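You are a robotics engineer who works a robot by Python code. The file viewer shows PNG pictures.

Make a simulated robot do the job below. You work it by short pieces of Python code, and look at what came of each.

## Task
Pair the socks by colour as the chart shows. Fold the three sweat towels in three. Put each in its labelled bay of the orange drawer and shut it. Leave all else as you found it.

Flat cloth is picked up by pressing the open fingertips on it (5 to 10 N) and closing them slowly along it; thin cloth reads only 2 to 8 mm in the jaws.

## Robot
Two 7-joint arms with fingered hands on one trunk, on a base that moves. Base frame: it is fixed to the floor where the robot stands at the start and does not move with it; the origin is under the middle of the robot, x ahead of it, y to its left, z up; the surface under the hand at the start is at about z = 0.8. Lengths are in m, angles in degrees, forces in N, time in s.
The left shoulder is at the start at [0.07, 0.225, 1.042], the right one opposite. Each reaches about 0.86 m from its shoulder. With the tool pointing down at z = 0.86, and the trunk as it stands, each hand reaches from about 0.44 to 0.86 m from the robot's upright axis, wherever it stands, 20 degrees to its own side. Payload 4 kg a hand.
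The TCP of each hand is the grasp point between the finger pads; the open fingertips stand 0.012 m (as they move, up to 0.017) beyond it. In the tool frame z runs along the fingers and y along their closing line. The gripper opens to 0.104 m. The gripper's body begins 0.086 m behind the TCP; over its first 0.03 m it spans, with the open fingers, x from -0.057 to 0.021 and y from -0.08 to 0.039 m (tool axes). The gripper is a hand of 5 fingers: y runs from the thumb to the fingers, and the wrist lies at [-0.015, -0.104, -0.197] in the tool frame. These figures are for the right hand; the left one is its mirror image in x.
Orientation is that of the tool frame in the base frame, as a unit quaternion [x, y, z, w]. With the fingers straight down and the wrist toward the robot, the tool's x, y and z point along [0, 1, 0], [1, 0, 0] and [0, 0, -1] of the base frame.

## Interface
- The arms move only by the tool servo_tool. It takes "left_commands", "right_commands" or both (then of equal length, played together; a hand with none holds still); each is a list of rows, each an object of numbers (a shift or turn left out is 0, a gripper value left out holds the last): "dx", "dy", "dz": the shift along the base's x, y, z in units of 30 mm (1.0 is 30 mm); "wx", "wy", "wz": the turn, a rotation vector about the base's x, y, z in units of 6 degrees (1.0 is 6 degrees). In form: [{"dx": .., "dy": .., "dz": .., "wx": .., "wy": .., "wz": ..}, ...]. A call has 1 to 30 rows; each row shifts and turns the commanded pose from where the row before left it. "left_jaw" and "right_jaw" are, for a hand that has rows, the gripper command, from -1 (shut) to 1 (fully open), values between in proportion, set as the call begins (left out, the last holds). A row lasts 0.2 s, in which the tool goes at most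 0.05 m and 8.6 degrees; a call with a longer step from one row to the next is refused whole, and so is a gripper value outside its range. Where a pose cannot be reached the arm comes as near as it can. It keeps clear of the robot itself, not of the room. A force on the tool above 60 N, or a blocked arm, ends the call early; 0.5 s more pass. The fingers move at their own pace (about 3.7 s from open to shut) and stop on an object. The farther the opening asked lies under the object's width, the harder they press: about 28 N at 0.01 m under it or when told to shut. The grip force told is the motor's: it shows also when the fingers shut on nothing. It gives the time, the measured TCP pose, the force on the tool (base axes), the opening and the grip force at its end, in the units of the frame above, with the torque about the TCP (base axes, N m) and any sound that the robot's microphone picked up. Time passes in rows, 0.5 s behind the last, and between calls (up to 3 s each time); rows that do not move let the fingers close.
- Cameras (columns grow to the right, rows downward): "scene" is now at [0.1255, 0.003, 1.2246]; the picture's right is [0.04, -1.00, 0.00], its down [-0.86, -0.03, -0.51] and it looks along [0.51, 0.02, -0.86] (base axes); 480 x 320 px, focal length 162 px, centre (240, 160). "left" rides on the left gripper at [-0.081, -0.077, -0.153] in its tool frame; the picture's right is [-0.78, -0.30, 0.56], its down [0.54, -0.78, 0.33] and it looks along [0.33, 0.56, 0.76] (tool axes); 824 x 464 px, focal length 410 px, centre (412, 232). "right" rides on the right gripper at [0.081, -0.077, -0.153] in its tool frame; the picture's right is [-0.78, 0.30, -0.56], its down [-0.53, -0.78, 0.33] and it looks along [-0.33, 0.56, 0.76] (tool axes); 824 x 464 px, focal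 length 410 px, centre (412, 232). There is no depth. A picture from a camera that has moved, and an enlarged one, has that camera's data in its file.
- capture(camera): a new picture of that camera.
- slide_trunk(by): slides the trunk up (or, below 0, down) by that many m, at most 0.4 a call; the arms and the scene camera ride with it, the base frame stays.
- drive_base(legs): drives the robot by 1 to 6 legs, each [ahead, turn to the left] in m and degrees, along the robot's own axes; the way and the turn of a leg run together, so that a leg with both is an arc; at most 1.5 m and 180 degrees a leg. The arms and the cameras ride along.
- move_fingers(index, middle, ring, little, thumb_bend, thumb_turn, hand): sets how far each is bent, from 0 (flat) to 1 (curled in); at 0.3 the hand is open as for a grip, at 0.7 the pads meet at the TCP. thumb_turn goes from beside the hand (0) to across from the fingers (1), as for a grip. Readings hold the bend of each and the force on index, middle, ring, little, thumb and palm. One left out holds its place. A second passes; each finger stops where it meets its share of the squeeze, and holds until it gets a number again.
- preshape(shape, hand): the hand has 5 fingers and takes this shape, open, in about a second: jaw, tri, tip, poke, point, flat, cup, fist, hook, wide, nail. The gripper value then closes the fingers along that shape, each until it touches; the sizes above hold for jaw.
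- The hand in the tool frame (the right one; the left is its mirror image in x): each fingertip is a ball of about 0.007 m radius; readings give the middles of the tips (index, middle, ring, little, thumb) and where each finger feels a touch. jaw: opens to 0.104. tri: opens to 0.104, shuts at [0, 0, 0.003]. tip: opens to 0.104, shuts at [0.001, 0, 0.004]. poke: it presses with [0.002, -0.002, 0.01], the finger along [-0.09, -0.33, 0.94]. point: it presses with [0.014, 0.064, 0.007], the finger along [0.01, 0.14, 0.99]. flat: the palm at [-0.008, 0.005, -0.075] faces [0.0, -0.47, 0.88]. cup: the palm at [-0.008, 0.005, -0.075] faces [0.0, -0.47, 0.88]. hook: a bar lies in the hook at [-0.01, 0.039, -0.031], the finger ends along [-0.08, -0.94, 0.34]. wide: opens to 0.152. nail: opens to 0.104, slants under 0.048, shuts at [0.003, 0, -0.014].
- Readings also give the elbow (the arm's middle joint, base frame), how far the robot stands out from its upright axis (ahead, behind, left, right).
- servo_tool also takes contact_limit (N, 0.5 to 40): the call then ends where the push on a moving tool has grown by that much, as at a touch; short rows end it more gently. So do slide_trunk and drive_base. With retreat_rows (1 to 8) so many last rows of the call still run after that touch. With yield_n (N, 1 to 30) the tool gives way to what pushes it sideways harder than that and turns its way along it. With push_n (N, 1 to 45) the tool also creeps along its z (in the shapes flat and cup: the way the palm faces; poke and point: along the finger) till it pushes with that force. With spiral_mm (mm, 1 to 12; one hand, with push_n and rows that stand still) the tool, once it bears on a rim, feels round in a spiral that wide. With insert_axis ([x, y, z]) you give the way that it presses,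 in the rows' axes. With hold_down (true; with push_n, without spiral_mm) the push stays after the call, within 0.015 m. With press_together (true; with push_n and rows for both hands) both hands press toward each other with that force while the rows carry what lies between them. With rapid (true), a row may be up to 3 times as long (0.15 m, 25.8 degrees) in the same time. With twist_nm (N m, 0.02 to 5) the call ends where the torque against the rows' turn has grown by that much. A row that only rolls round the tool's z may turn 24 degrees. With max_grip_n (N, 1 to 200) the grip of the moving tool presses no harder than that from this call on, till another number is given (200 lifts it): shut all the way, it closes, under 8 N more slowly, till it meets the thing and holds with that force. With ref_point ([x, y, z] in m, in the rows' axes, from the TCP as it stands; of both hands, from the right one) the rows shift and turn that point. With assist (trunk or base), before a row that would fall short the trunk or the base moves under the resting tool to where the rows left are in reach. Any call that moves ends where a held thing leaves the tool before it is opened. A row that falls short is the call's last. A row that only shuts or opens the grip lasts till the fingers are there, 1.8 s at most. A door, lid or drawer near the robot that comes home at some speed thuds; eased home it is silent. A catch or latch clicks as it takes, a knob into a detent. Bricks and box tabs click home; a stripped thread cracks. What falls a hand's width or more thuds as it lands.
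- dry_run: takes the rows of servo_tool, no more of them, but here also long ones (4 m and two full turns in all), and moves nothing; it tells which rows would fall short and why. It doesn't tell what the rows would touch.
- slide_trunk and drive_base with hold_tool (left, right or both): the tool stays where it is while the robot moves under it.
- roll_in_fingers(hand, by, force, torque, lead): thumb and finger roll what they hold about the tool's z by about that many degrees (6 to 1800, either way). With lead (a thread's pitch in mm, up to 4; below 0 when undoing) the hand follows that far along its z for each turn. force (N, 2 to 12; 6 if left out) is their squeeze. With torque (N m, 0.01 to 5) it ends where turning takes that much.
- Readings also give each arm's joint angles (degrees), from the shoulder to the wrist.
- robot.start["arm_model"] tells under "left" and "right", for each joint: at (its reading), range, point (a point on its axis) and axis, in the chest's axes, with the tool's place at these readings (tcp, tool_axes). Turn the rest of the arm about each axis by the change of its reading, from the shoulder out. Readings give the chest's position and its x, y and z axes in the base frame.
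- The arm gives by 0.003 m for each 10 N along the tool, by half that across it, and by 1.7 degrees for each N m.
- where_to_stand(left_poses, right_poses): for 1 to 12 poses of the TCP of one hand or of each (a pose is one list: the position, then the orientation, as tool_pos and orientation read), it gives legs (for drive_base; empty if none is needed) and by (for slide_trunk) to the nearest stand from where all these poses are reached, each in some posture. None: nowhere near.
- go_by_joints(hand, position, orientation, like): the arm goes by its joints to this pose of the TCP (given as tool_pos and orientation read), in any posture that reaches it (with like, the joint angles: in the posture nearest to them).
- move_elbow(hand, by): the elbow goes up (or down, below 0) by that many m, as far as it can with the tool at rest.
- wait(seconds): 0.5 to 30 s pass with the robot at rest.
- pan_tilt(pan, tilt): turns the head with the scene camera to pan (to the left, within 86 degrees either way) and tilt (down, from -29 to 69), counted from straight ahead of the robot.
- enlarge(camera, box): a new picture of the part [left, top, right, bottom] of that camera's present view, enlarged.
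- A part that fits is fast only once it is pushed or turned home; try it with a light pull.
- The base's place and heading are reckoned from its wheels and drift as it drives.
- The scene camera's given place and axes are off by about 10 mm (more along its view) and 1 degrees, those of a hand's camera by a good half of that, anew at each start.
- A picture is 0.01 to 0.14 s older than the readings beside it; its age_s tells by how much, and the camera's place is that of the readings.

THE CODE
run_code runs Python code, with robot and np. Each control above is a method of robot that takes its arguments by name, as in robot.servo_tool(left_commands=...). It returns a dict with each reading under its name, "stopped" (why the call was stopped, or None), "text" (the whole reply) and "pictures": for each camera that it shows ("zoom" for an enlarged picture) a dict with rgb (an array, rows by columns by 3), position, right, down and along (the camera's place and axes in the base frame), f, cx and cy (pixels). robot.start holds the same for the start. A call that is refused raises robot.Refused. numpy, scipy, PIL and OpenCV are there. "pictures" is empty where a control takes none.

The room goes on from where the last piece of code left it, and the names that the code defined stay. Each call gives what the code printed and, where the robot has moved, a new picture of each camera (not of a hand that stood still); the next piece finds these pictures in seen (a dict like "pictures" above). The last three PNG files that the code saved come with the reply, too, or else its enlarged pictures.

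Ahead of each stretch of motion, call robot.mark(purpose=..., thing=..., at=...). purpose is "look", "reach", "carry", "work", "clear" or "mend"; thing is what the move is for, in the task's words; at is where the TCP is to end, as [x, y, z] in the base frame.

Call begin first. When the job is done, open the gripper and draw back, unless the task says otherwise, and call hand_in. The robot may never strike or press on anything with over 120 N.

Request:
begin()

```text
The code runs in /workdir/runs/start0.
clock: 0.0
left_tool_pos: [0.5757, 0.2535, 0.9122]
left_orientation: [0.707, 0.708, -0.001, -0.001]
left_force: [0.0, 0.0, 0.0]
left_ft_torque: [0.0, 0.0, 0.0]
left_grip_width: 0.1036
left_gripper_force: 0.1
left_shape: jaw
left_bend: [0.3, 0.3, 0.3, 0.3, 0.3, 0.97]
left_finger forces: [0.0, 0.1, 0.0, 0.0, 0.0, 0.1]
left_fingertips: [[-0.0056, 0.0578, 0.0031], [0.0109, 0.0594, 0.0043], [0.0279, 0.0604, 0.0009], [0.043, 0.0576, -0.0191], [-0.0003, -0.0595, 0.0014]]
left_joint angles: [52.0, 33.1, -20.7, 107.9, 37.8, -107.6, 28.2]
left_elbow: [0.302, 0.399, 0.884]
right_tool_pos: [0.5393, -0.2868, 0.8971]
right_orientation: [0.707, 0.707, 0.0, 0.0]
right_force: [0.0, 0.0, 0.0]
right_ft_torque: [0.0, 0.0, 0.0]
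right_grip_width: 0.1036
right_gripper_force: 0.0
right_shape: jaw
right_bend: [0.3, 0.3, 0.3, 0.3, 0.3, 0.97]
right_finger forces: [0.0, 0.0, 0.0, 0.0, 0.1, 0.0]
right_fingertips: [[0.0066, 0.0578, 0.0039], [-0.0111, 0.0586, 0.0038], [-0.0283, 0.0593, -0.0001], [-0.0426, 0.0566, -0.0192], [0.0001, -0.0588, 0.0026]]
right_joint angles: [61.1, 59.5, -44.0, 115.4, -121.8, 88.3, -136.5]
right_elbow: [0.234, -0.502, 0.968]
trunk travel left (down, up): [-0.537, 0.403]
robot x, y, heading: [-0.0006, -0.0004, -0.0]
stands out: [0.65, 0.27, 0.48, 0.58]
chest position: [0.0002, 0.0, 1.0419]
chest axes: [[1.0, 0.0, -0.0002], [0.0, 1.0, 0.0], [0.0002, 0.0, 1.0]]
head pan, tilt: [2.3, 59.1]
at 0 s; pictures: scene, right, left
```

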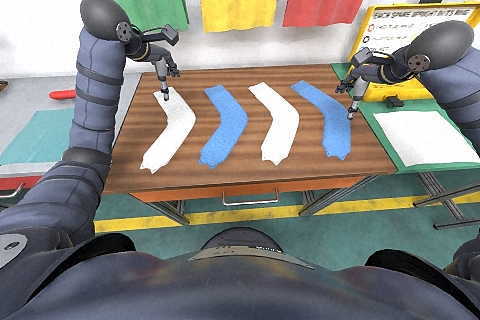

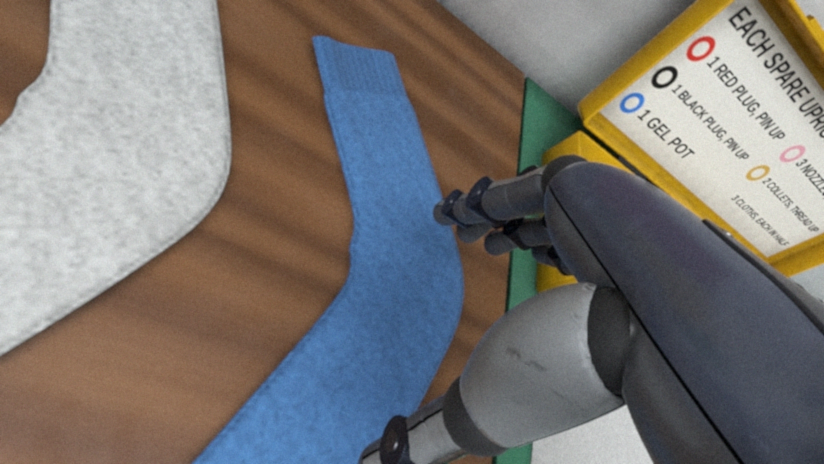

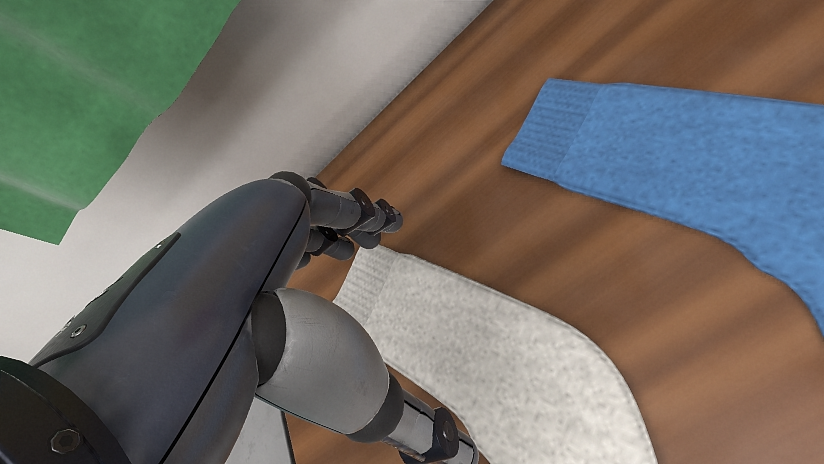

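```python
print(robot.start.keys())
print(robot.start['text'][:200])
import inspect
print(dir(robot))
print(robot.start['arm_model'])
r=robot.enlarge(camera='scene',box=[80,0,400,213])
print(r['text'])
print({k:v for k,v in r['pictures']['zoom'].items() if k!='rgb'}, r['pictures']['zoom']['rgb'].shape)
```

```text
dict_keys(['stopped', 'text', 'clock', 'left_tool_pos', 'left_orientation', 'left_force', 'left_ft_torque', 'left_grip_width', 'left_gripper_force', 'left_shape', 'left_bend', 'left_finger forces', 'left_fingertips', 'left_joint angles', 'left_elbow', 'right_tool_pos', 'right_orientation', 'right_force', 'right_ft_torque', 'right_grip_width', 'right_gripper_force', 'right_shape', 'right_bend', 'right_finger forces', 'right_fingertips', 'right_joint angles', 'right_elbow', 'trunk travel left (down, up)', 'robot x, y, heading', 'stands out', 'chest position', 'chest axes', 'head pan, tilt', 'pictures', 'arm_model'])
clock: 0.0
left_tool_pos: [0.5757, 0.2535, 0.9122]
left_orientation: [0.707, 0.708, -0.001, -0.001]
left_force: [0.0, 0.0, 0.0]
left_ft_torque: [0.0, 0.0, 0.0]
left_grip_width: 0.1036
left_gripper_for
['Refused', '__class__', '__delattr__', '__dict__', '__dir__', '__doc__', '__eq__', '__firstlineno__', '__format__', '__ge__', '__getattr__', '__getattribute__', '__getstate__', '__gt__', '__hash__', '__init__', '__init_subclass__', '__le__', '__lt__', '__module__', '__ne__', '__new__', '__reduce__', '__reduce_ex__', '__repr__', '__setattr__', '__sizeof__', '__static_attributes__', '__str__', '__subclasshook__', '__weakref__', '_answer', '_n', 'start']
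{'left': {'at': [51.99, 33.09, -20.68, 107.92, 37.84, -107.63, 28.18], 'range': [[-66.0, 170.0], [-23.0, 147.0], [-147.0, 147.0], [2.0, 144.0], [-164.0, 164.0], [-115.0, 115.0], [-172.0, 172.0]], 'point': [[0.0698, 0.155, 0.0001], [0.0698, 0.225, 0.0001], [0.1352, 0.2791, -0.051], [0.3022, 0.3993, -0.1578], [0.3678, 0.3633, -0.0897], [0.4711, 0.2685, 0.0678], [0.5041, 0.2685, 0.0239]], 'axis': [[0.0, -1.0, 0.0], [0.6157, 0.0, 0.788], [-0.6602, -0.546, 0.5158], [0.1851, -0.7838, -0.5928], [-0.4896, 0.4495, -0.7472], [-0.3766, -0.8818, -0.2838], [-0.6013, -0.0004, 0.7991]], 'slides': [False, False, False, False, False, False, False], 'tcp': [0.5754, 0.2536, -0.1295], 'tool_axes': [[-0.0009, 1.0, -0.0002], [1.0, 0.0009, -0.0007], [-0.0007, -0.0002, -1.0]]}, 'right': {'at': [61.15, 59.54, -44.03, 115.37, -121.77, 88.27, -136.51], 'range': [[-66.0, 170.0], [-23.0, 147.0], [-147.0, 147.0], [2.0, 144.0], [-164.0, 164.0], [-115.0, 115.0], [-172.0, 172.0]], 'point': [[0.0698, -0.155, 0.0001], [0.0698, -0.225, 0.0001], [0.1138, -0.3103, -0.0241], [0.2338, -0.5024, -0.0738], [0.3085, -0.4467, -0.0344], [0.4344, -0.3018, 0.0526], [0.4676, -0.3018, 0.0087]], 'axis': [[0.0, -1.0, 0.0], [-0.4824, 0.0, -0.876], [0.444, -0.862, -0.2445], [-0.2076, -0.3644, 0.9078], [0.5973, 0.6877, 0.4126], [-0.5493, 0.7257, -0.4143], [0.6021, -0.0001, -0.7984]], 'slides': [False, False, False, False, False, False, False], 'tcp': [0.539, -0.2868, -0.1446], 'tool_axes': [[0.0003, 1.0, 0.0], [1.0, -0.0003, 0.0004], [0.0004, 0.0, -1.0]]}}
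1.50 times; it has an f, cx and cy of its own
{'position': array([0.1255, 0.003 , 1.2246]), 'right': array([ 0.0397, -0.9992,  0.    ]), 'down': array([-0.8576, -0.0341, -0.5131]), 'along': array([ 0.5127,  0.0204, -0.8583]), 'f': 243.2, 'cx': 240.0, 'cy': 240.0, 'age_s': 0.022} (320, 480, 3)
at 0 s; pictures: 002_zoom.png
```

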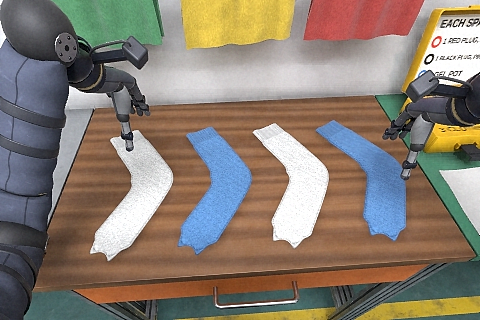

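```python
robot.mark(purpose='look',thing='chart and towels',at=[0.5757,0.2535,0.9122])
r=robot.pan_tilt(pan=0,tilt=15)
print(r['text'])
```

```text
clock: 1.5
left_tool_pos: [0.5757, 0.2535, 0.9122]
left_orientation: [0.707, 0.708, -0.001, -0.001]
left_force: [0.0, 0.0, 0.1]
left_ft_torque: [-0.03, 0.07, 0.02]
left_grip_width: 0.1036
left_gripper_force: 0.1
left_shape: jaw
left_bend: [0.3, 0.3, 0.3, 0.3, 0.3, 0.97]
left_finger forces: [0.0, 0.1, 0.0, 0.0, 0.0, 0.0]
left_fingertips: [[-0.0056, 0.0578, 0.0031], [0.0109, 0.0594, 0.0043], [0.0279, 0.0604, 0.0009], [0.043, 0.0576, -0.0191], [-0.0003, -0.0595, 0.0014]]
left_joint angles: [52.0, 33.1, -20.7, 107.9, 37.8, -107.6, 28.2]
left_elbow: [0.302, 0.399, 0.884]
right_tool_pos: [0.5393, -0.2868, 0.8971]
right_orientation: [0.707, 0.707, 0.0, 0.0]
right_force: [0.1, -0.4, -0.1]
right_ft_torque: [-0.05, -0.09, -0.01]
right_grip_width: 0.1036
right_gripper_force: 0.1
right_shape: jaw
right_bend: [0.3, 0.3, 0.3, 0.3, 0.3, 0.97]
right_finger forces: [0.1, 0.0, 0.0, 0.1, 0.0, 0.1]
right_fingertips: [[0.0066, 0.0578, 0.0039], [-0.0111, 0.0586, 0.0038], [-0.0283, 0.0593, -0.0001], [-0.0426, 0.0566, -0.0192], [0.0001, -0.0588, 0.0026]]
right_joint angles: [61.1, 59.5, -44.0, 115.4, -121.8, 88.3, -136.5]
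right_elbow: [0.234, -0.502, 0.968]
trunk travel left (down, up): [-0.537, 0.403]
robot x, y, heading: [-0.0006, -0.0004, -0.0]
stands out: [0.65, 0.27, 0.48, 0.58]
chest position: [0.0002, 0.0, 1.0419]
chest axes: [[1.0, 0.0, -0.0002], [0.0, 1.0, 0.0], [0.0002, 0.0, 1.0]]
head pan, tilt: [0.0, 15.0]
at 2 s; pictures: scene
```

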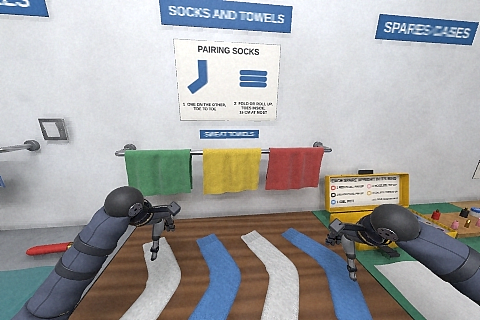

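```python
from PIL import Image
def save(p,name,scale=1):
    im=Image.fromarray(np.asarray(p['rgb']).astype(np.uint8))
    if scale!=1: im=im.resize((int(im.width*scale),int(im.height*scale)),Image.LANCZOS)
    im.save(name)
def zoom(cam,box,name=None,scale=1):
    r=robot.enlarge(camera=cam,box=list(box)); p=r['pictures']['zoom']
    if name: save(p,name,scale)
    return p
S15=seen['scene']
z1=zoom('scene',[165,35,300,125],'z1.png',2)
z2=zoom('scene',[105,115,345,275],'z2.png',2)
z3=zoom('scene',[110,130,230,210],'z3.png',2)
for p in (S15,z1,z2,z3): print({k:v for k,v in p.items() if k!='rgb'})
```

```text
{'position': array([ 0.1582, -0.    ,  1.2989]), 'right': array([ 4.e-04, -1.e+00,  0.e+00]), 'down': array([-2.589e-01, -1.000e-04, -9.659e-01]), 'along': array([ 9.659e-01,  4.000e-04, -2.589e-01]), 'f': 162.1, 'cx': 240.0, 'cy': 160.0, 'age_s': 0.031}
{'position': array([ 0.1582, -0.    ,  1.2989]), 'right': array([ 4.e-04, -1.e+00,  0.e+00]), 'down': array([-2.589e-01, -1.000e-04, -9.659e-01]), 'along': array([ 9.659e-01,  4.000e-04, -2.589e-01]), 'f': 576.5, 'cx': 266.7, 'cy': 444.4, 'age_s': 0.031}
{'position': array([ 0.1582, -0.    ,  1.2989]), 'right': array([ 4.e-04, -1.e+00,  0.e+00]), 'down': array([-2.589e-01, -1.000e-04, -9.659e-01]), 'along': array([ 9.659e-01,  4.000e-04, -2.589e-01]), 'f': 324.3, 'cx': 270.0, 'cy': 90.0, 'age_s': 0.031}
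{'position': array([ 0.1582, -0.    ,  1.2989]), 'right': array([ 4.e-04, -1.e+00,  0.e+00]), 'down': array([-2.589e-01, -1.000e-04, -9.659e-01]), 'along': array([ 9.659e-01,  4.000e-04, -2.589e-01]), 'f': 648.5, 'cx': 520.0, 'cy': 120.0, 'age_s': 0.031}
at 2 s; pictures: z1.png, z2.png, z3.png
```

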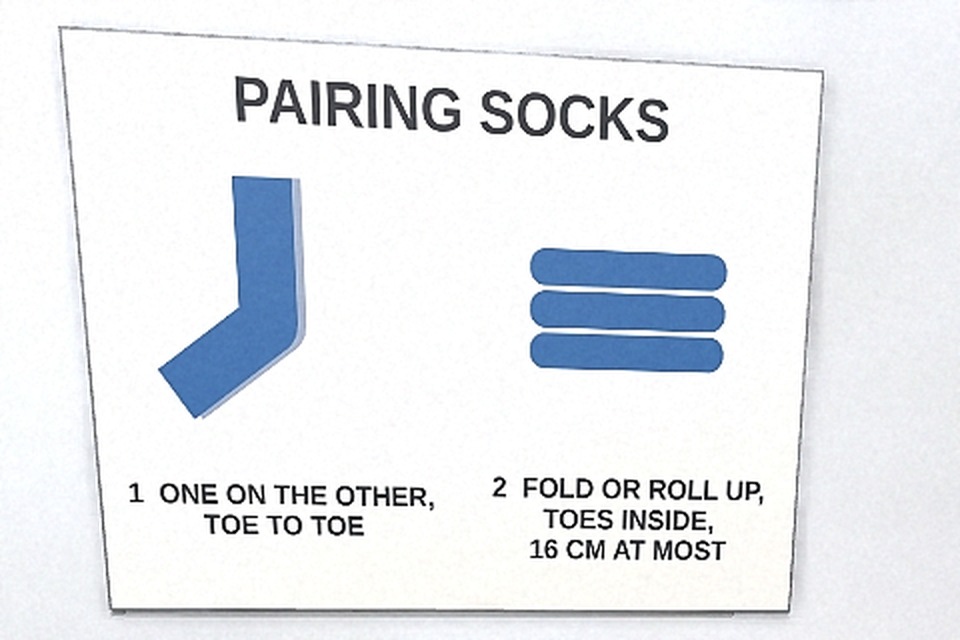

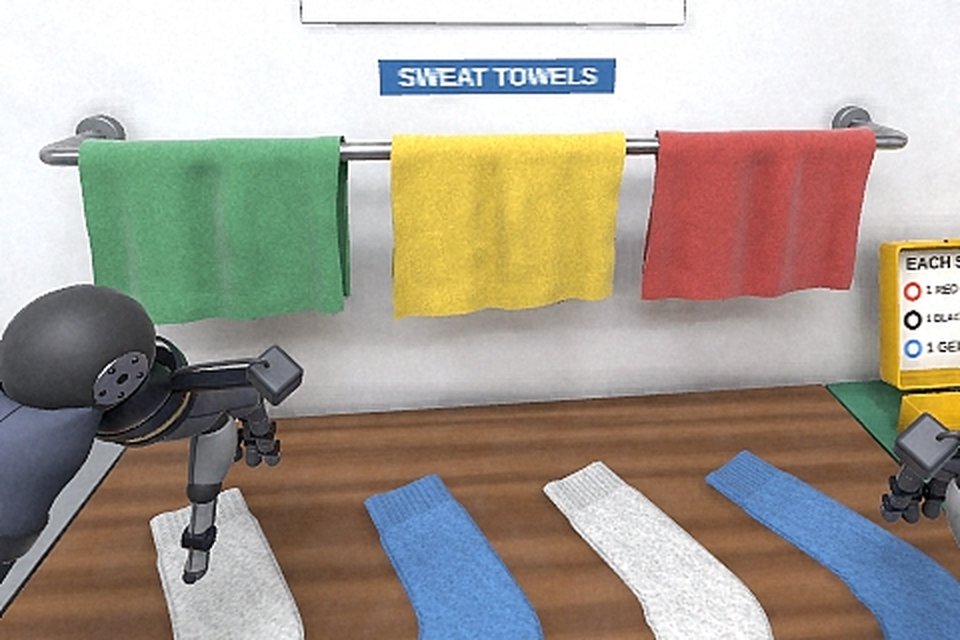

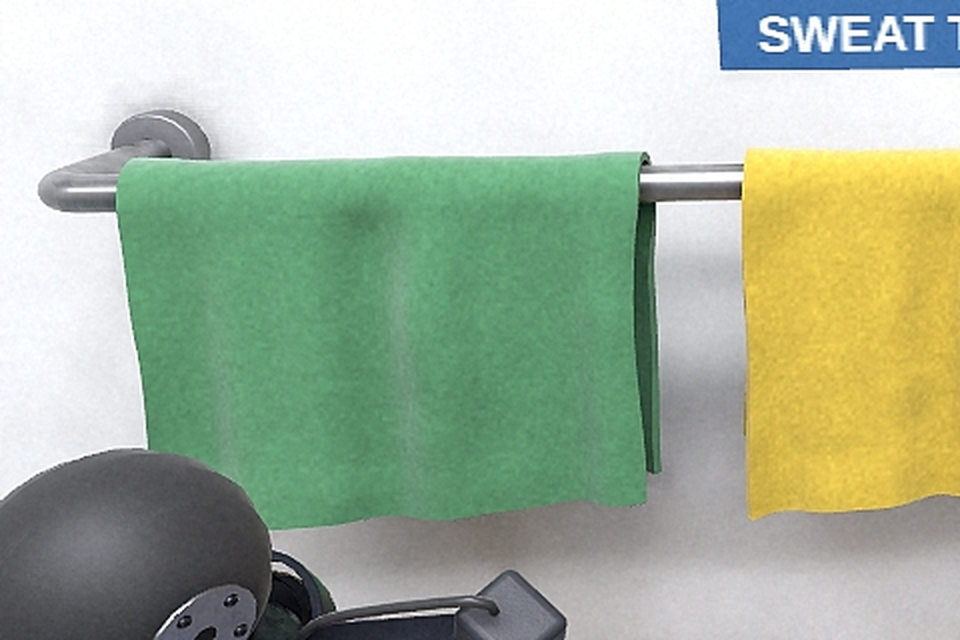

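```python
import cv2
from scipy.spatial.transform import Rotation as Rot
np.set_printoptions(precision=4,suppress=True,linewidth=150)
def ray(p,u,v):
    d=np.array(p['along'])+np.array(p['right'])*(u-p['cx'])/p['f']+np.array(p['down'])*(v-p['cy'])/p['f']
    return np.array(p['position'],float),d/np.linalg.norm(d)
def onz(p,u,v,z=0.8):
    o,d=ray(p,u,v); return o+d*(z-o[2])/d[2]
def onplane(p,u,v,p0,n):
    o,d=ray(p,u,v); n=np.array(n,float); return o+d*((np.array(p0)-o)@n)/(d@n)
def proj(p,X):
    X=np.asarray(X,float)-np.array(p['position'])
    z=X@np.array(p['along'])
    return np.stack([p['cx']+p['f']*(X@np.array(p['right']))/z,p['cy']+p['f']*(X@np.array(p['down']))/z],-1)
def tri(*obs):
    A=np.zeros((3,3));b=np.zeros(3)
    rs=[ray(*o) for o in obs]
    for o,d in rs:
        M=np.eye(3)-np.outer(d,d);A+=M;b+=M@o
    X=np.linalg.solve(A,b)
    return X,[float(np.linalg.norm(np.cross(X-o,d))) for o,d in rs]
def ortho(ps,name,xr=(0.25,0.85),yr=(-0.5,0.5),z=0.8,res=0.001,grid=0.05,pts=None):
    if isinstance(ps,dict): ps=[ps]
    xs=np.arange(xr[1],xr[0],-res); ys=np.arange(yr[1],yr[0],-res)
    X,Y=np.meshgrid(xs,ys,indexing='ij')
    P=np.stack([X,Y,np.full_like(X,z)],-1)
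    out=np.zeros(X.shape+(3,),np.uint8)
    for p in ps:
        uv=proj(p,P).astype(np.float32)-0.5
        dep=(P-np.array(p['position']))@np.array(p['along'])
        im=np.asarray(p['rgb']).astype(np.uint8)
        o=cv2.remap(im,uv[...,0],uv[...,1],cv2.INTER_CUBIC)
        m=(dep>0)&(uv[...,0]>=0)&(uv[...,1]>=0)&(uv[...,0]<=im.shape[1]-1)&(uv[...,1]<=im.shape[0]-1)
        out[m]=o[m]
    raw=out.copy()
    if grid:
        ov=out.copy()
        for x in np.arange(np.ceil(xr[0]/grid)*grid,xr[1],grid):
            r=int(round((xr[1]-x)/res)); cv2.line(ov,(0,r),(out.shape[1],r),(0,255,255),1)
        for y in np.arange(np.ceil(yr[0]/grid)*grid,yr[1],grid):
            c=int(round((yr[1]-y)/res)); cv2.line(ov,(c,0),(c,out.shape[0]),(0,255,255),1)
        out=cv2.addWeighted(ov,0.3,out,0.7,0)
        for x in np.arange(np.ceil(xr[0]/grid)*grid,xr[1],grid):
            r=int(round((xr[1]-x)/res)); cv2.putText(out,'%.2f'%x,(2,r-2),0,0.4,(255,0,255),1)
        for y in np.arange(np.ceil(yr[0]/grid)*grid,yr[1],grid):
            c=int(round((yr[1]-y)/res)); cv2.putText(out,'%.2f'%y,(c-14,12),0,0.4,(255,0,255),1)
    if pts is not None:
        for q in pts: cv2.circle(out,(int((yr[1]-q[1])/res),int((xr[1]-q[0])/res)),3,(255,0,0),-1)
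    if name: Image.fromarray(out).save(name)
    return raw
P0=robot.start['pictures']
ortho(P0['scene'],'o1.png',xr=(0.2,0.85),yr=(-0.55,0.55))
ortho([P0['left'],P0['right']],'o2.png',xr=(0.2,0.85),yr=(-0.55,0.55))
ortho([S15,z2],'o3.png',xr=(0.2,0.85),yr=(-0.55,0.55));
```

```text
at 2 s; pictures: o1.png, o2.png, o3.png
```

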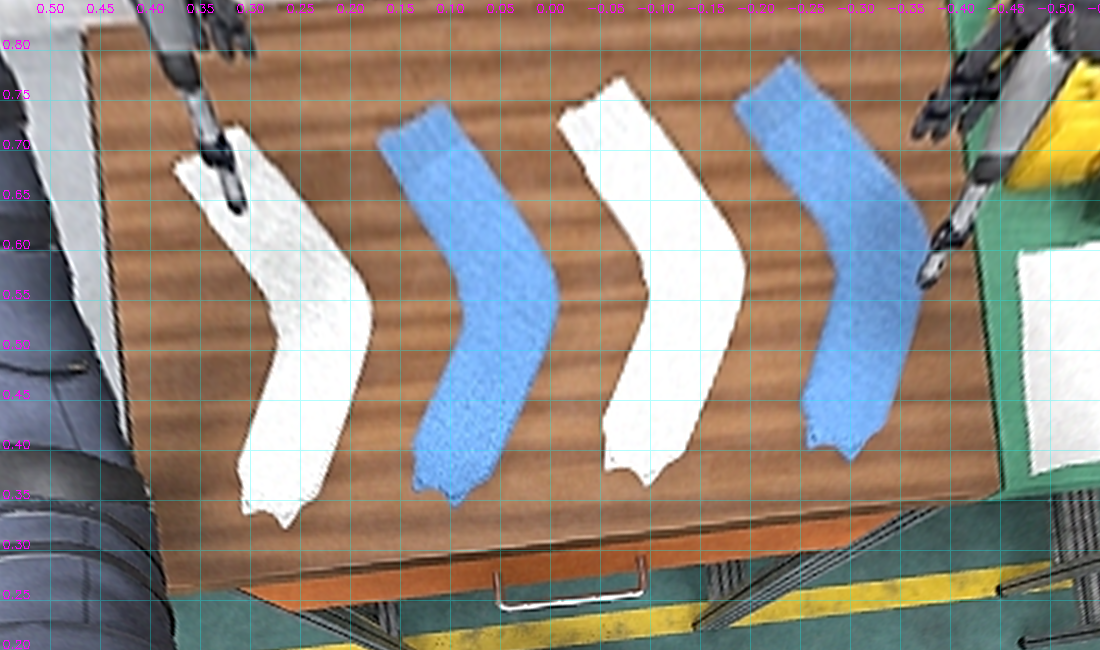

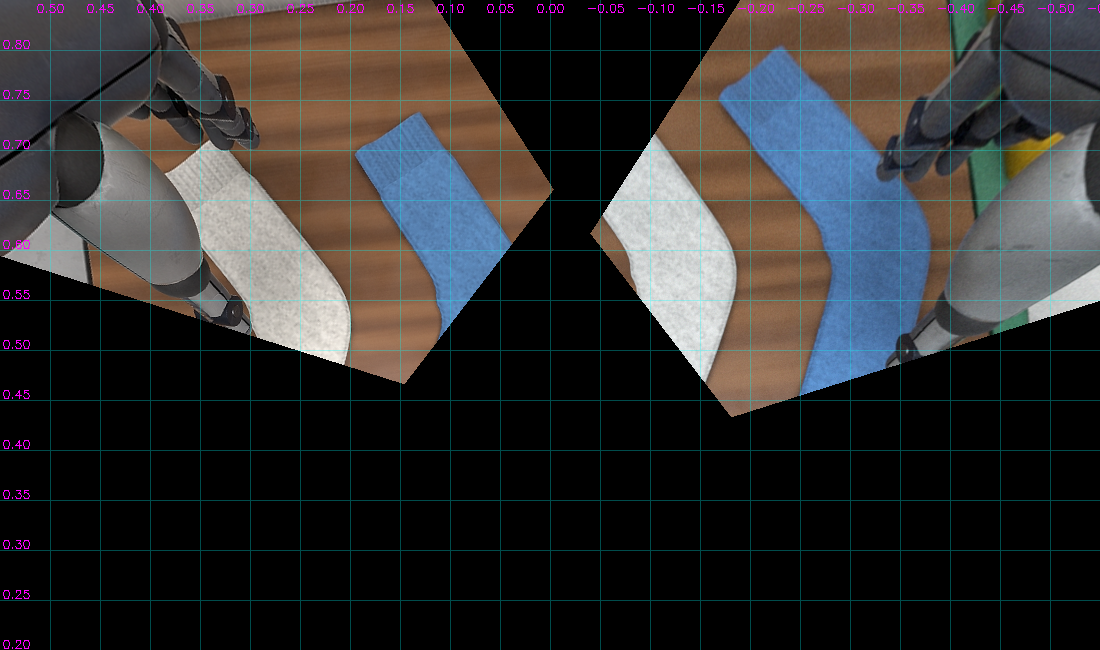

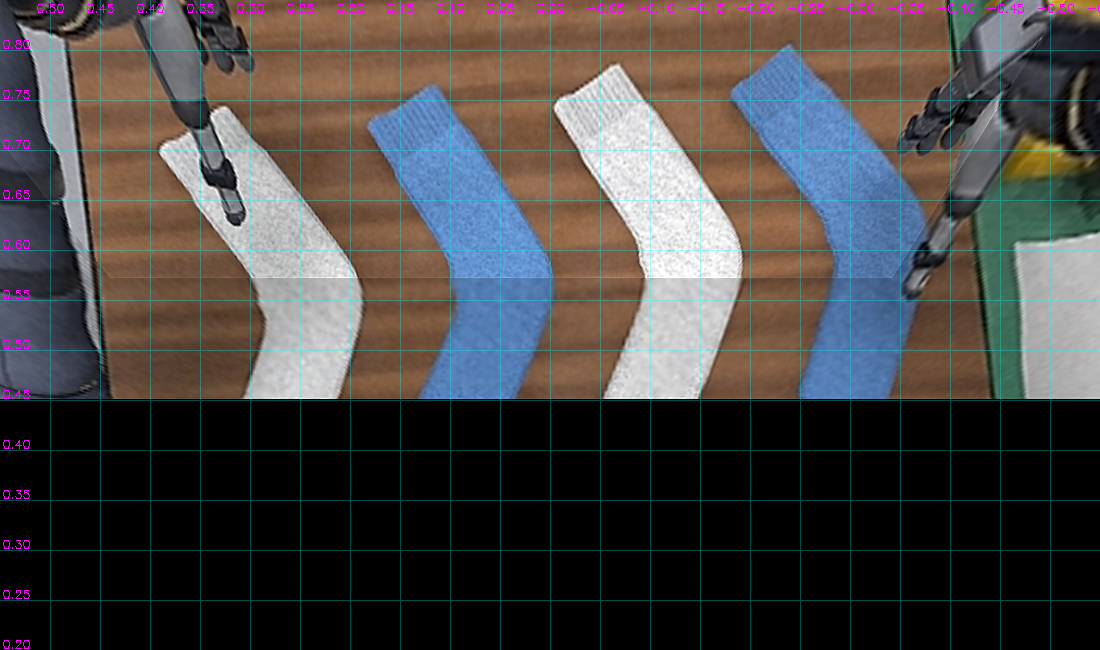

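```python
import time
def mosaic(cam='scene',k=4,box=None):
    base=robot.capture(camera=cam)['pictures'][cam]
    H,W=np.asarray(base['rgb']).shape[:2]
    out=cv2.resize(np.asarray(base['rgb']).astype(np.uint8),(W*k,H*k),interpolation=cv2.INTER_CUBIC)
    w,h=W/k,H/k
    for i in range(k):
        for j in range(k):
            b=[j*w,i*h,(j+1)*w,(i+1)*h]
            if box is not None and (b[2]<=box[0] or b[0]>=box[2] or b[3]<=box[1] or b[1]>=box[3]): continue
            p=robot.enlarge(camera=cam,box=b)['pictures']['zoom']
            out[i*H:(i+1)*H,j*W:(j+1)*W]=np.asarray(p['rgb'])
    m=dict(base); m['rgb']=out; m['f']=p['f']; m['cx']=base['cx']*k; m['cy']=base['cy']*k
    return m
def crop(p,box,name,scale=1,pts=None,ticks=None):
    im=np.ascontiguousarray(np.asarray(p['rgb']).astype(np.uint8)[box[1]:box[3],box[0]:box[2]])
    im=cv2.resize(im,None,fx=scale,fy=scale,interpolation=cv2.INTER_CUBIC)
    if pts is not None:
        for u,v in np.atleast_2d(pts): cv2.drawMarker(im,(int((u-box[0])*scale),int((v-box[1])*scale)),(255,0,0),cv2.MARKER_CROSS,9,1)
    if name: Image.fromarray(im).save(name)
    return im
t=time.time(); M15=mosaic(); print(time.time()-t, M15['f'])
ST=robot.start
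def tips(st,h):
    R=Rot.from_quat(st[h+'_orientation']); return np.array(st[h+'_tool_pos'])+R.apply(np.array(st[h+'_fingertips']))
tl=tips(ST,'left'); tr=tips(ST,'right')
a=crop(M15,[560,840,760,1080],None,3,proj(M15,tl)); b=crop(M15,[1280,900,1480,1140],None,3,proj(M15,tr))
Image.fromarray(np.hstack([a,b])).save('a.png')
print(proj(M15,tl),proj(M15,tr))
save(M15,'m.png')
```

```text
4.519355297088623 648.5
[[ 673.1263  933.582 ]
 [ 655.0228  933.4923]
 [ 635.4505  929.3687]
 [ 613.1915  911.6873]
 [ 592.4372 1049.7281]] [[1303.8046  981.2135]
 [1324.9987  980.3671]
 [1346.3091  975.7504]
 [1369.6805  958.5529]
 [1407.2499 1119.0068]]
at 2 s; pictures: a.png, m.png
```

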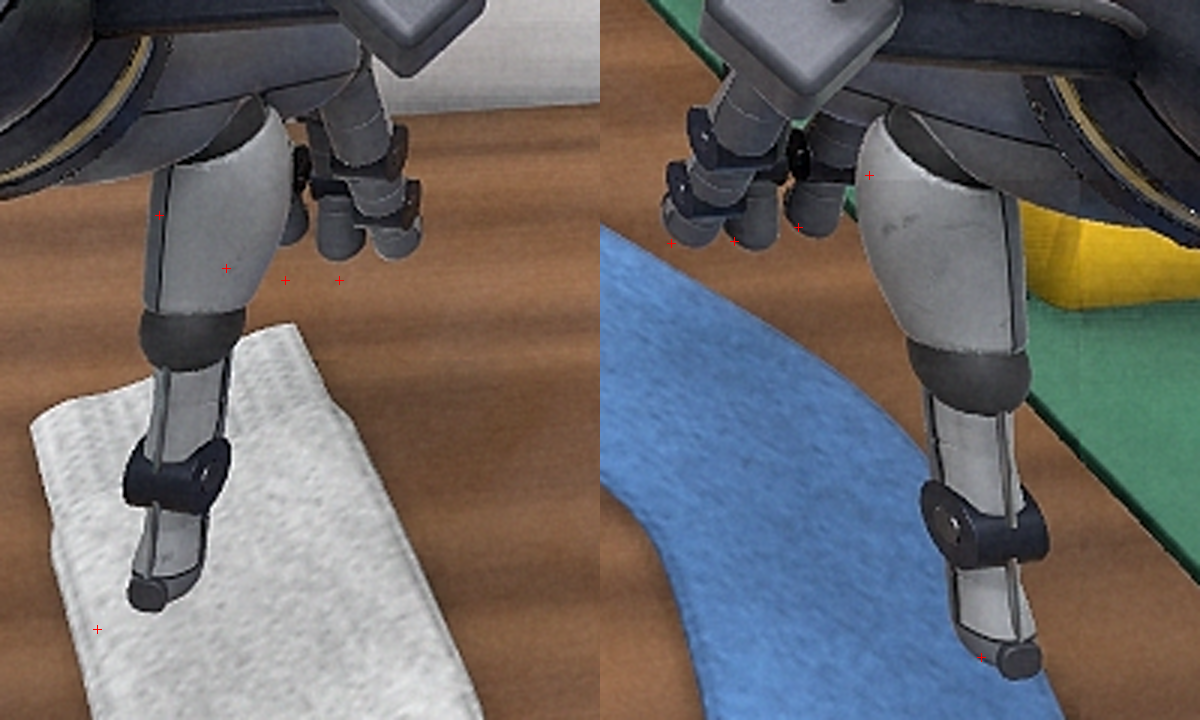

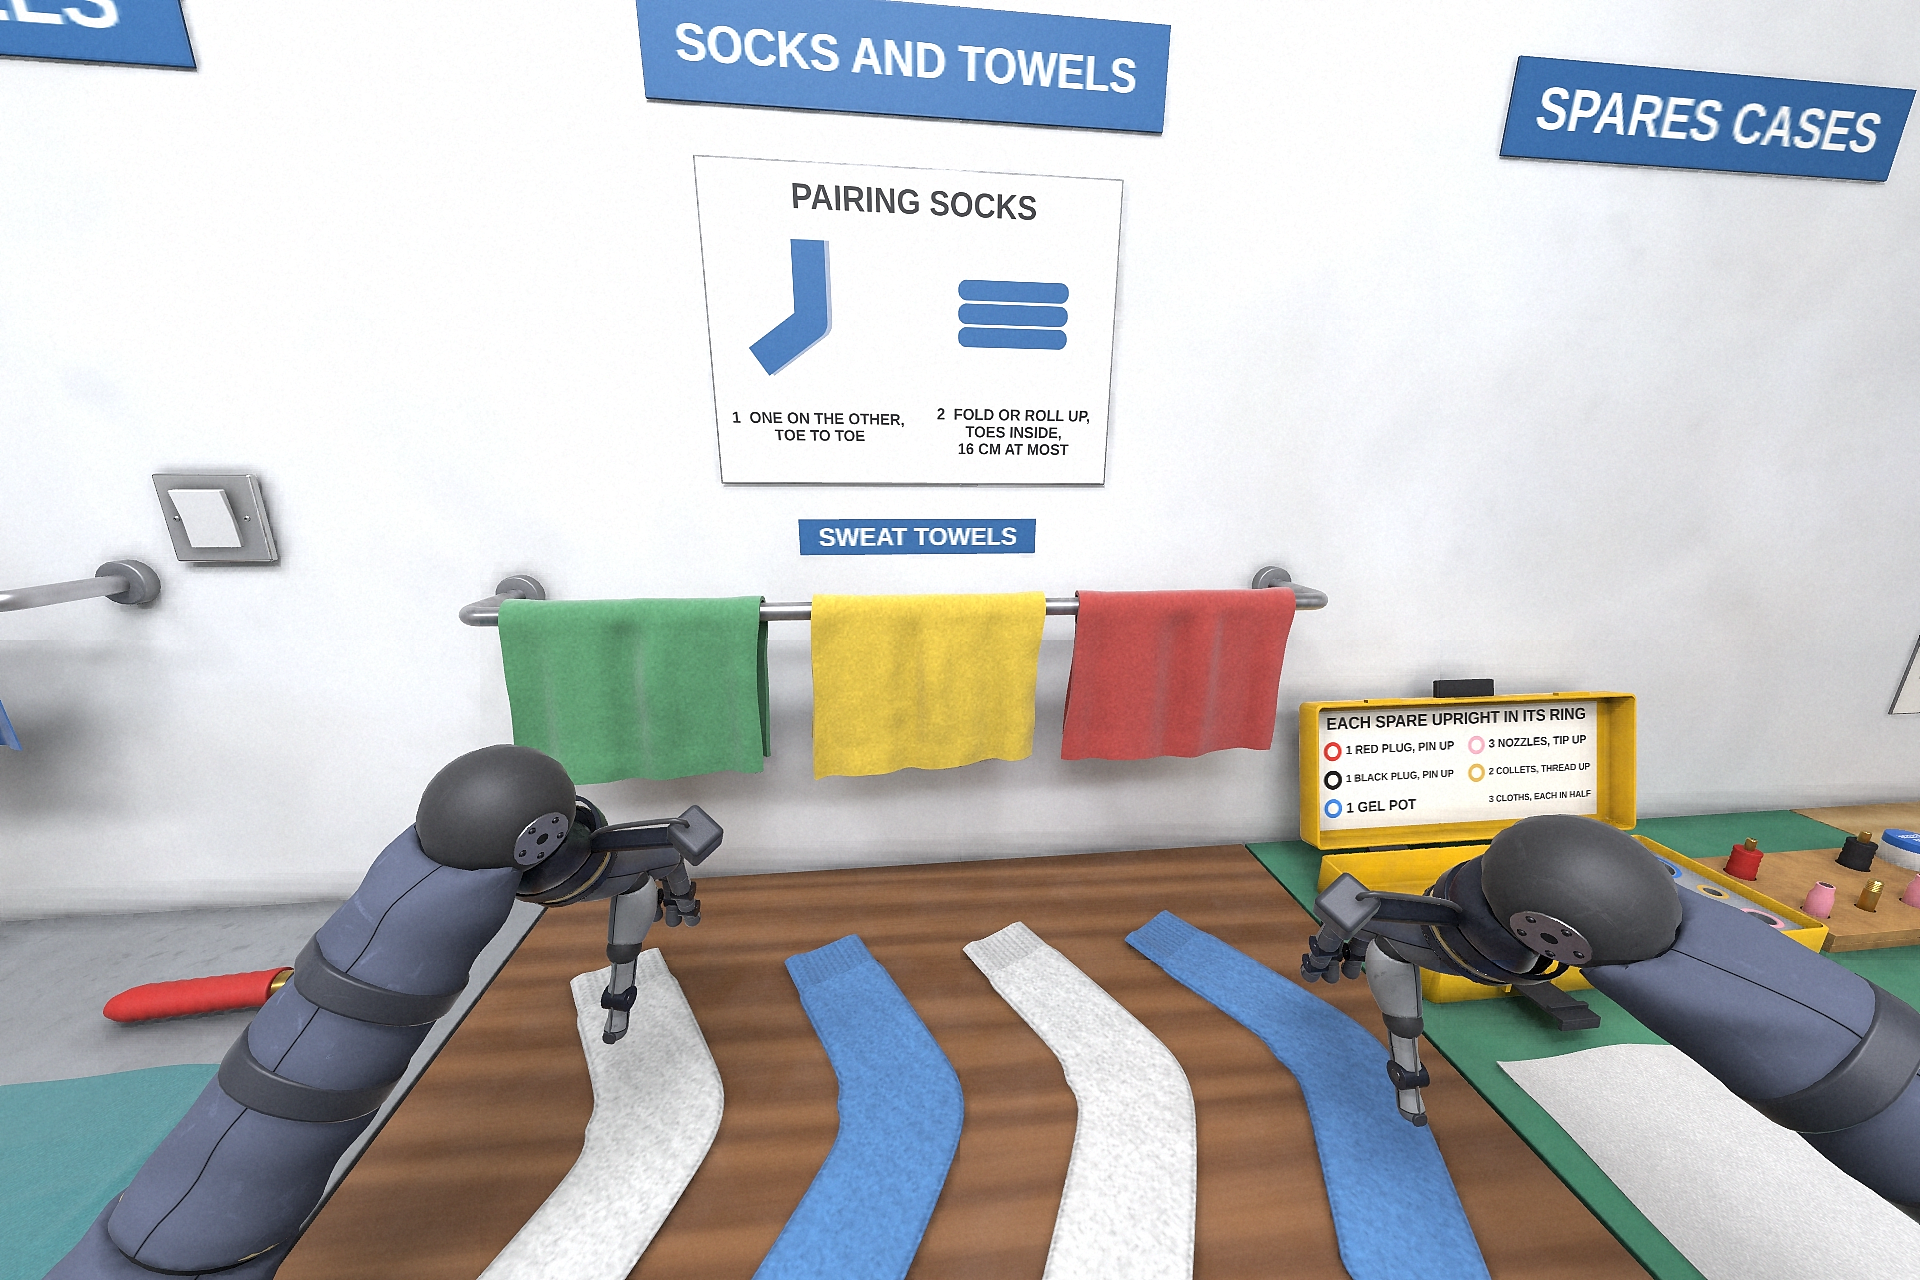

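```python
robot.mark(purpose='look',thing='socks, towels and drawer',at=[0.5757,0.2535,0.9122])
r=robot.pan_tilt(pan=0,tilt=48)
ST=r
M48=mosaic()
print({k:v for k,v in M48.items() if k!='rgb'})
a=crop(M48,[560,480,760,720],None,3,proj(M48,tl)); b=crop(M48,[1240,520,1440,760],None,3,proj(M48,tr))
Image.fromarray(np.hstack([a,b])).save('a.png')
print(proj(M48,tl),proj(M48,tr))
save(M48,'m.png')
```

```text
{'position': array([ 0.1391, -0.    ,  1.2406]), 'right': array([ 0.0004, -1.    ,  0.    ]), 'down': array([-0.7427, -0.0003, -0.6697]), 'along': array([ 0.6697,  0.0003, -0.7427]), 'f': 648.5, 'cx': 960.0, 'cy': 640.0, 'age_s': 0.042}
[[681.7524 477.0052]
 [664.2224 477.1442]
 [644.1829 473.2383]
 [617.3205 455.1478]
 [630.2126 562.5723]] [[1282.0184  516.6302]
 [1302.0708  515.9772]
 [1323.3736  511.8375]
 [1350.9696  495.2971]
 [1343.0607  611.0356]]
at 3 s; pictures: scene, a.png, m.png
```

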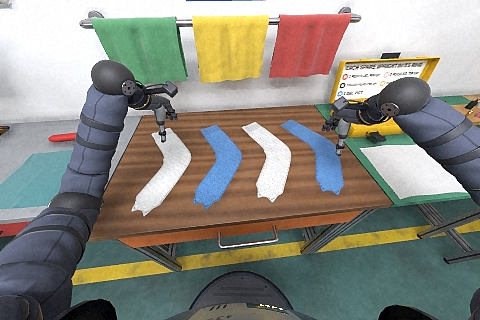

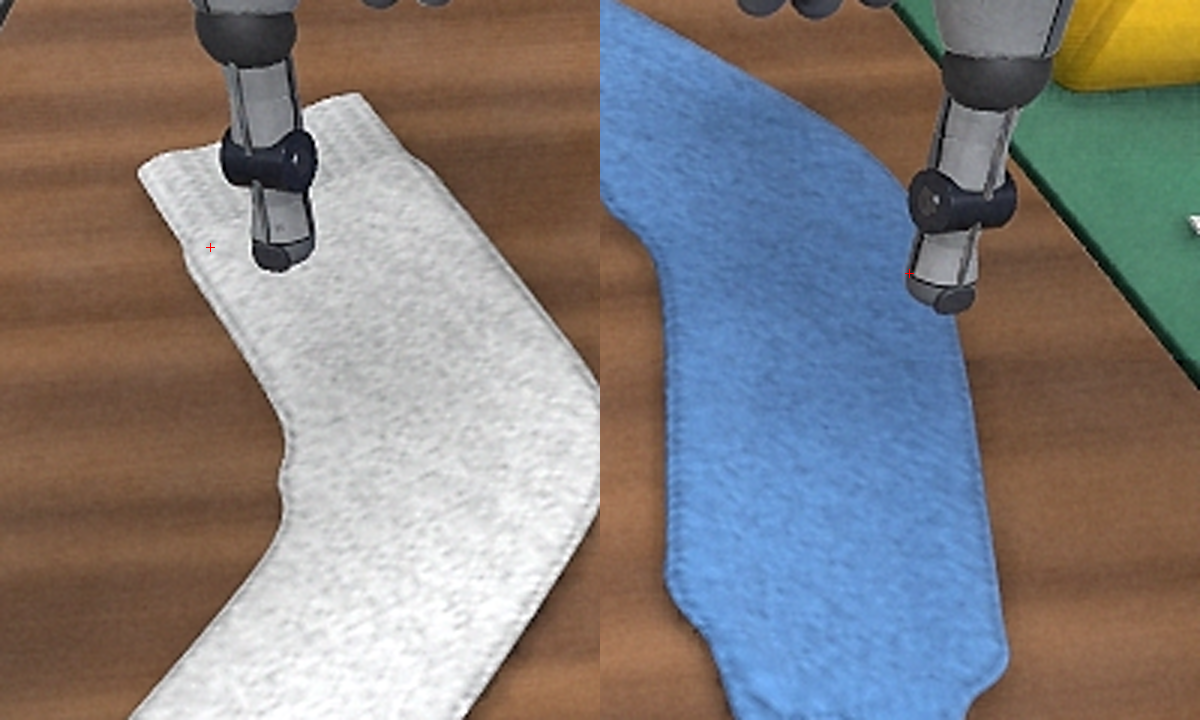

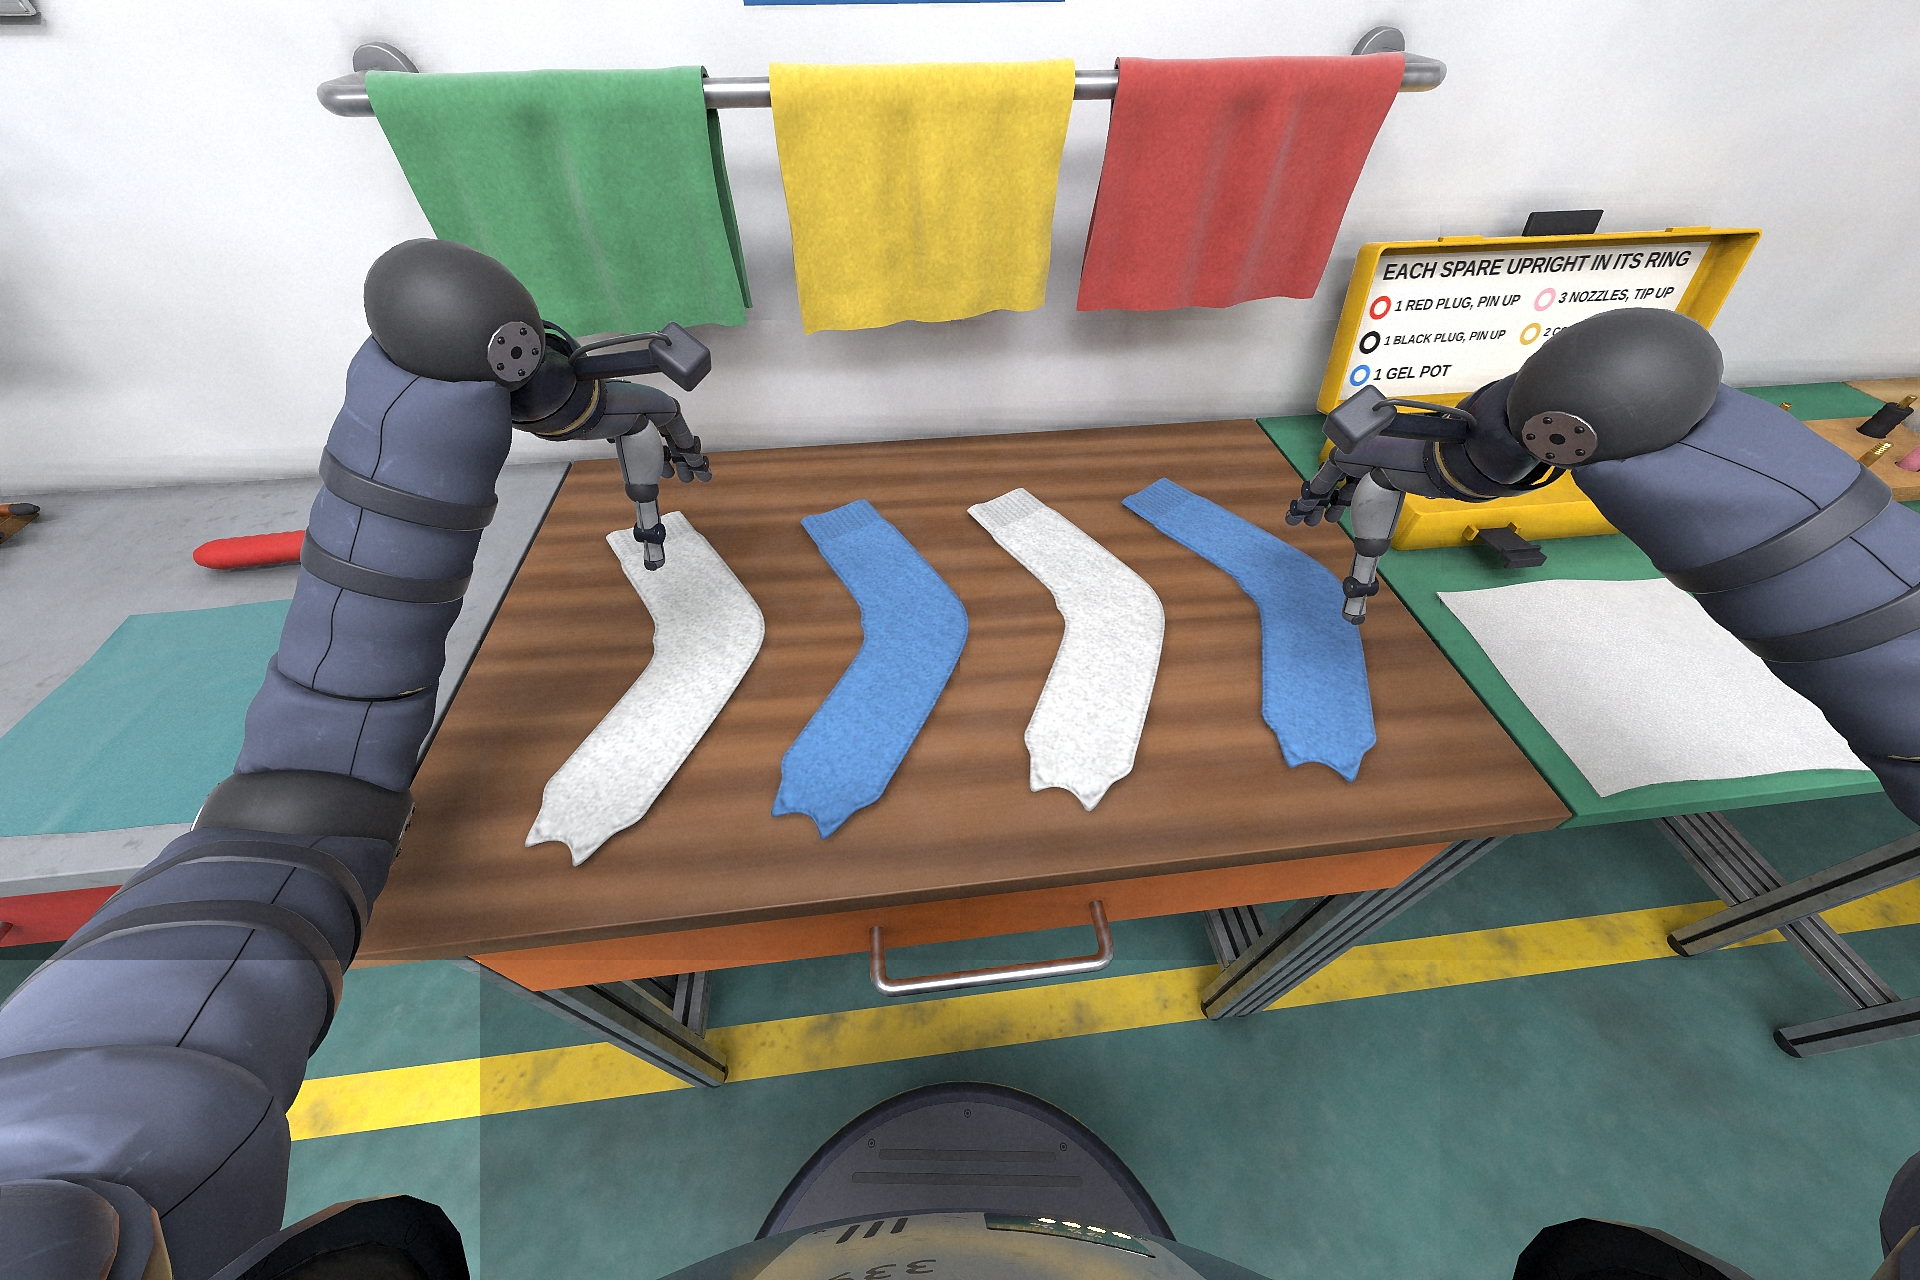

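```python
a=crop(M48,[580,400,780,640],None,3,proj(M48,tl)); b=crop(M48,[1240,440,1440,680],None,3,proj(M48,tr))
Image.fromarray(np.hstack([a,b])).save('a.png')
L0=mosaic('left',2); R0=mosaic('right',2)
crop(L0,[0,0,1648,928],'l.png',1,proj(L0,tl)); crop(R0,[0,0,1648,928],'r.png',1,proj(R0,tr));
```

```text
at 3 s; pictures: a.png, l.png, r.png
```

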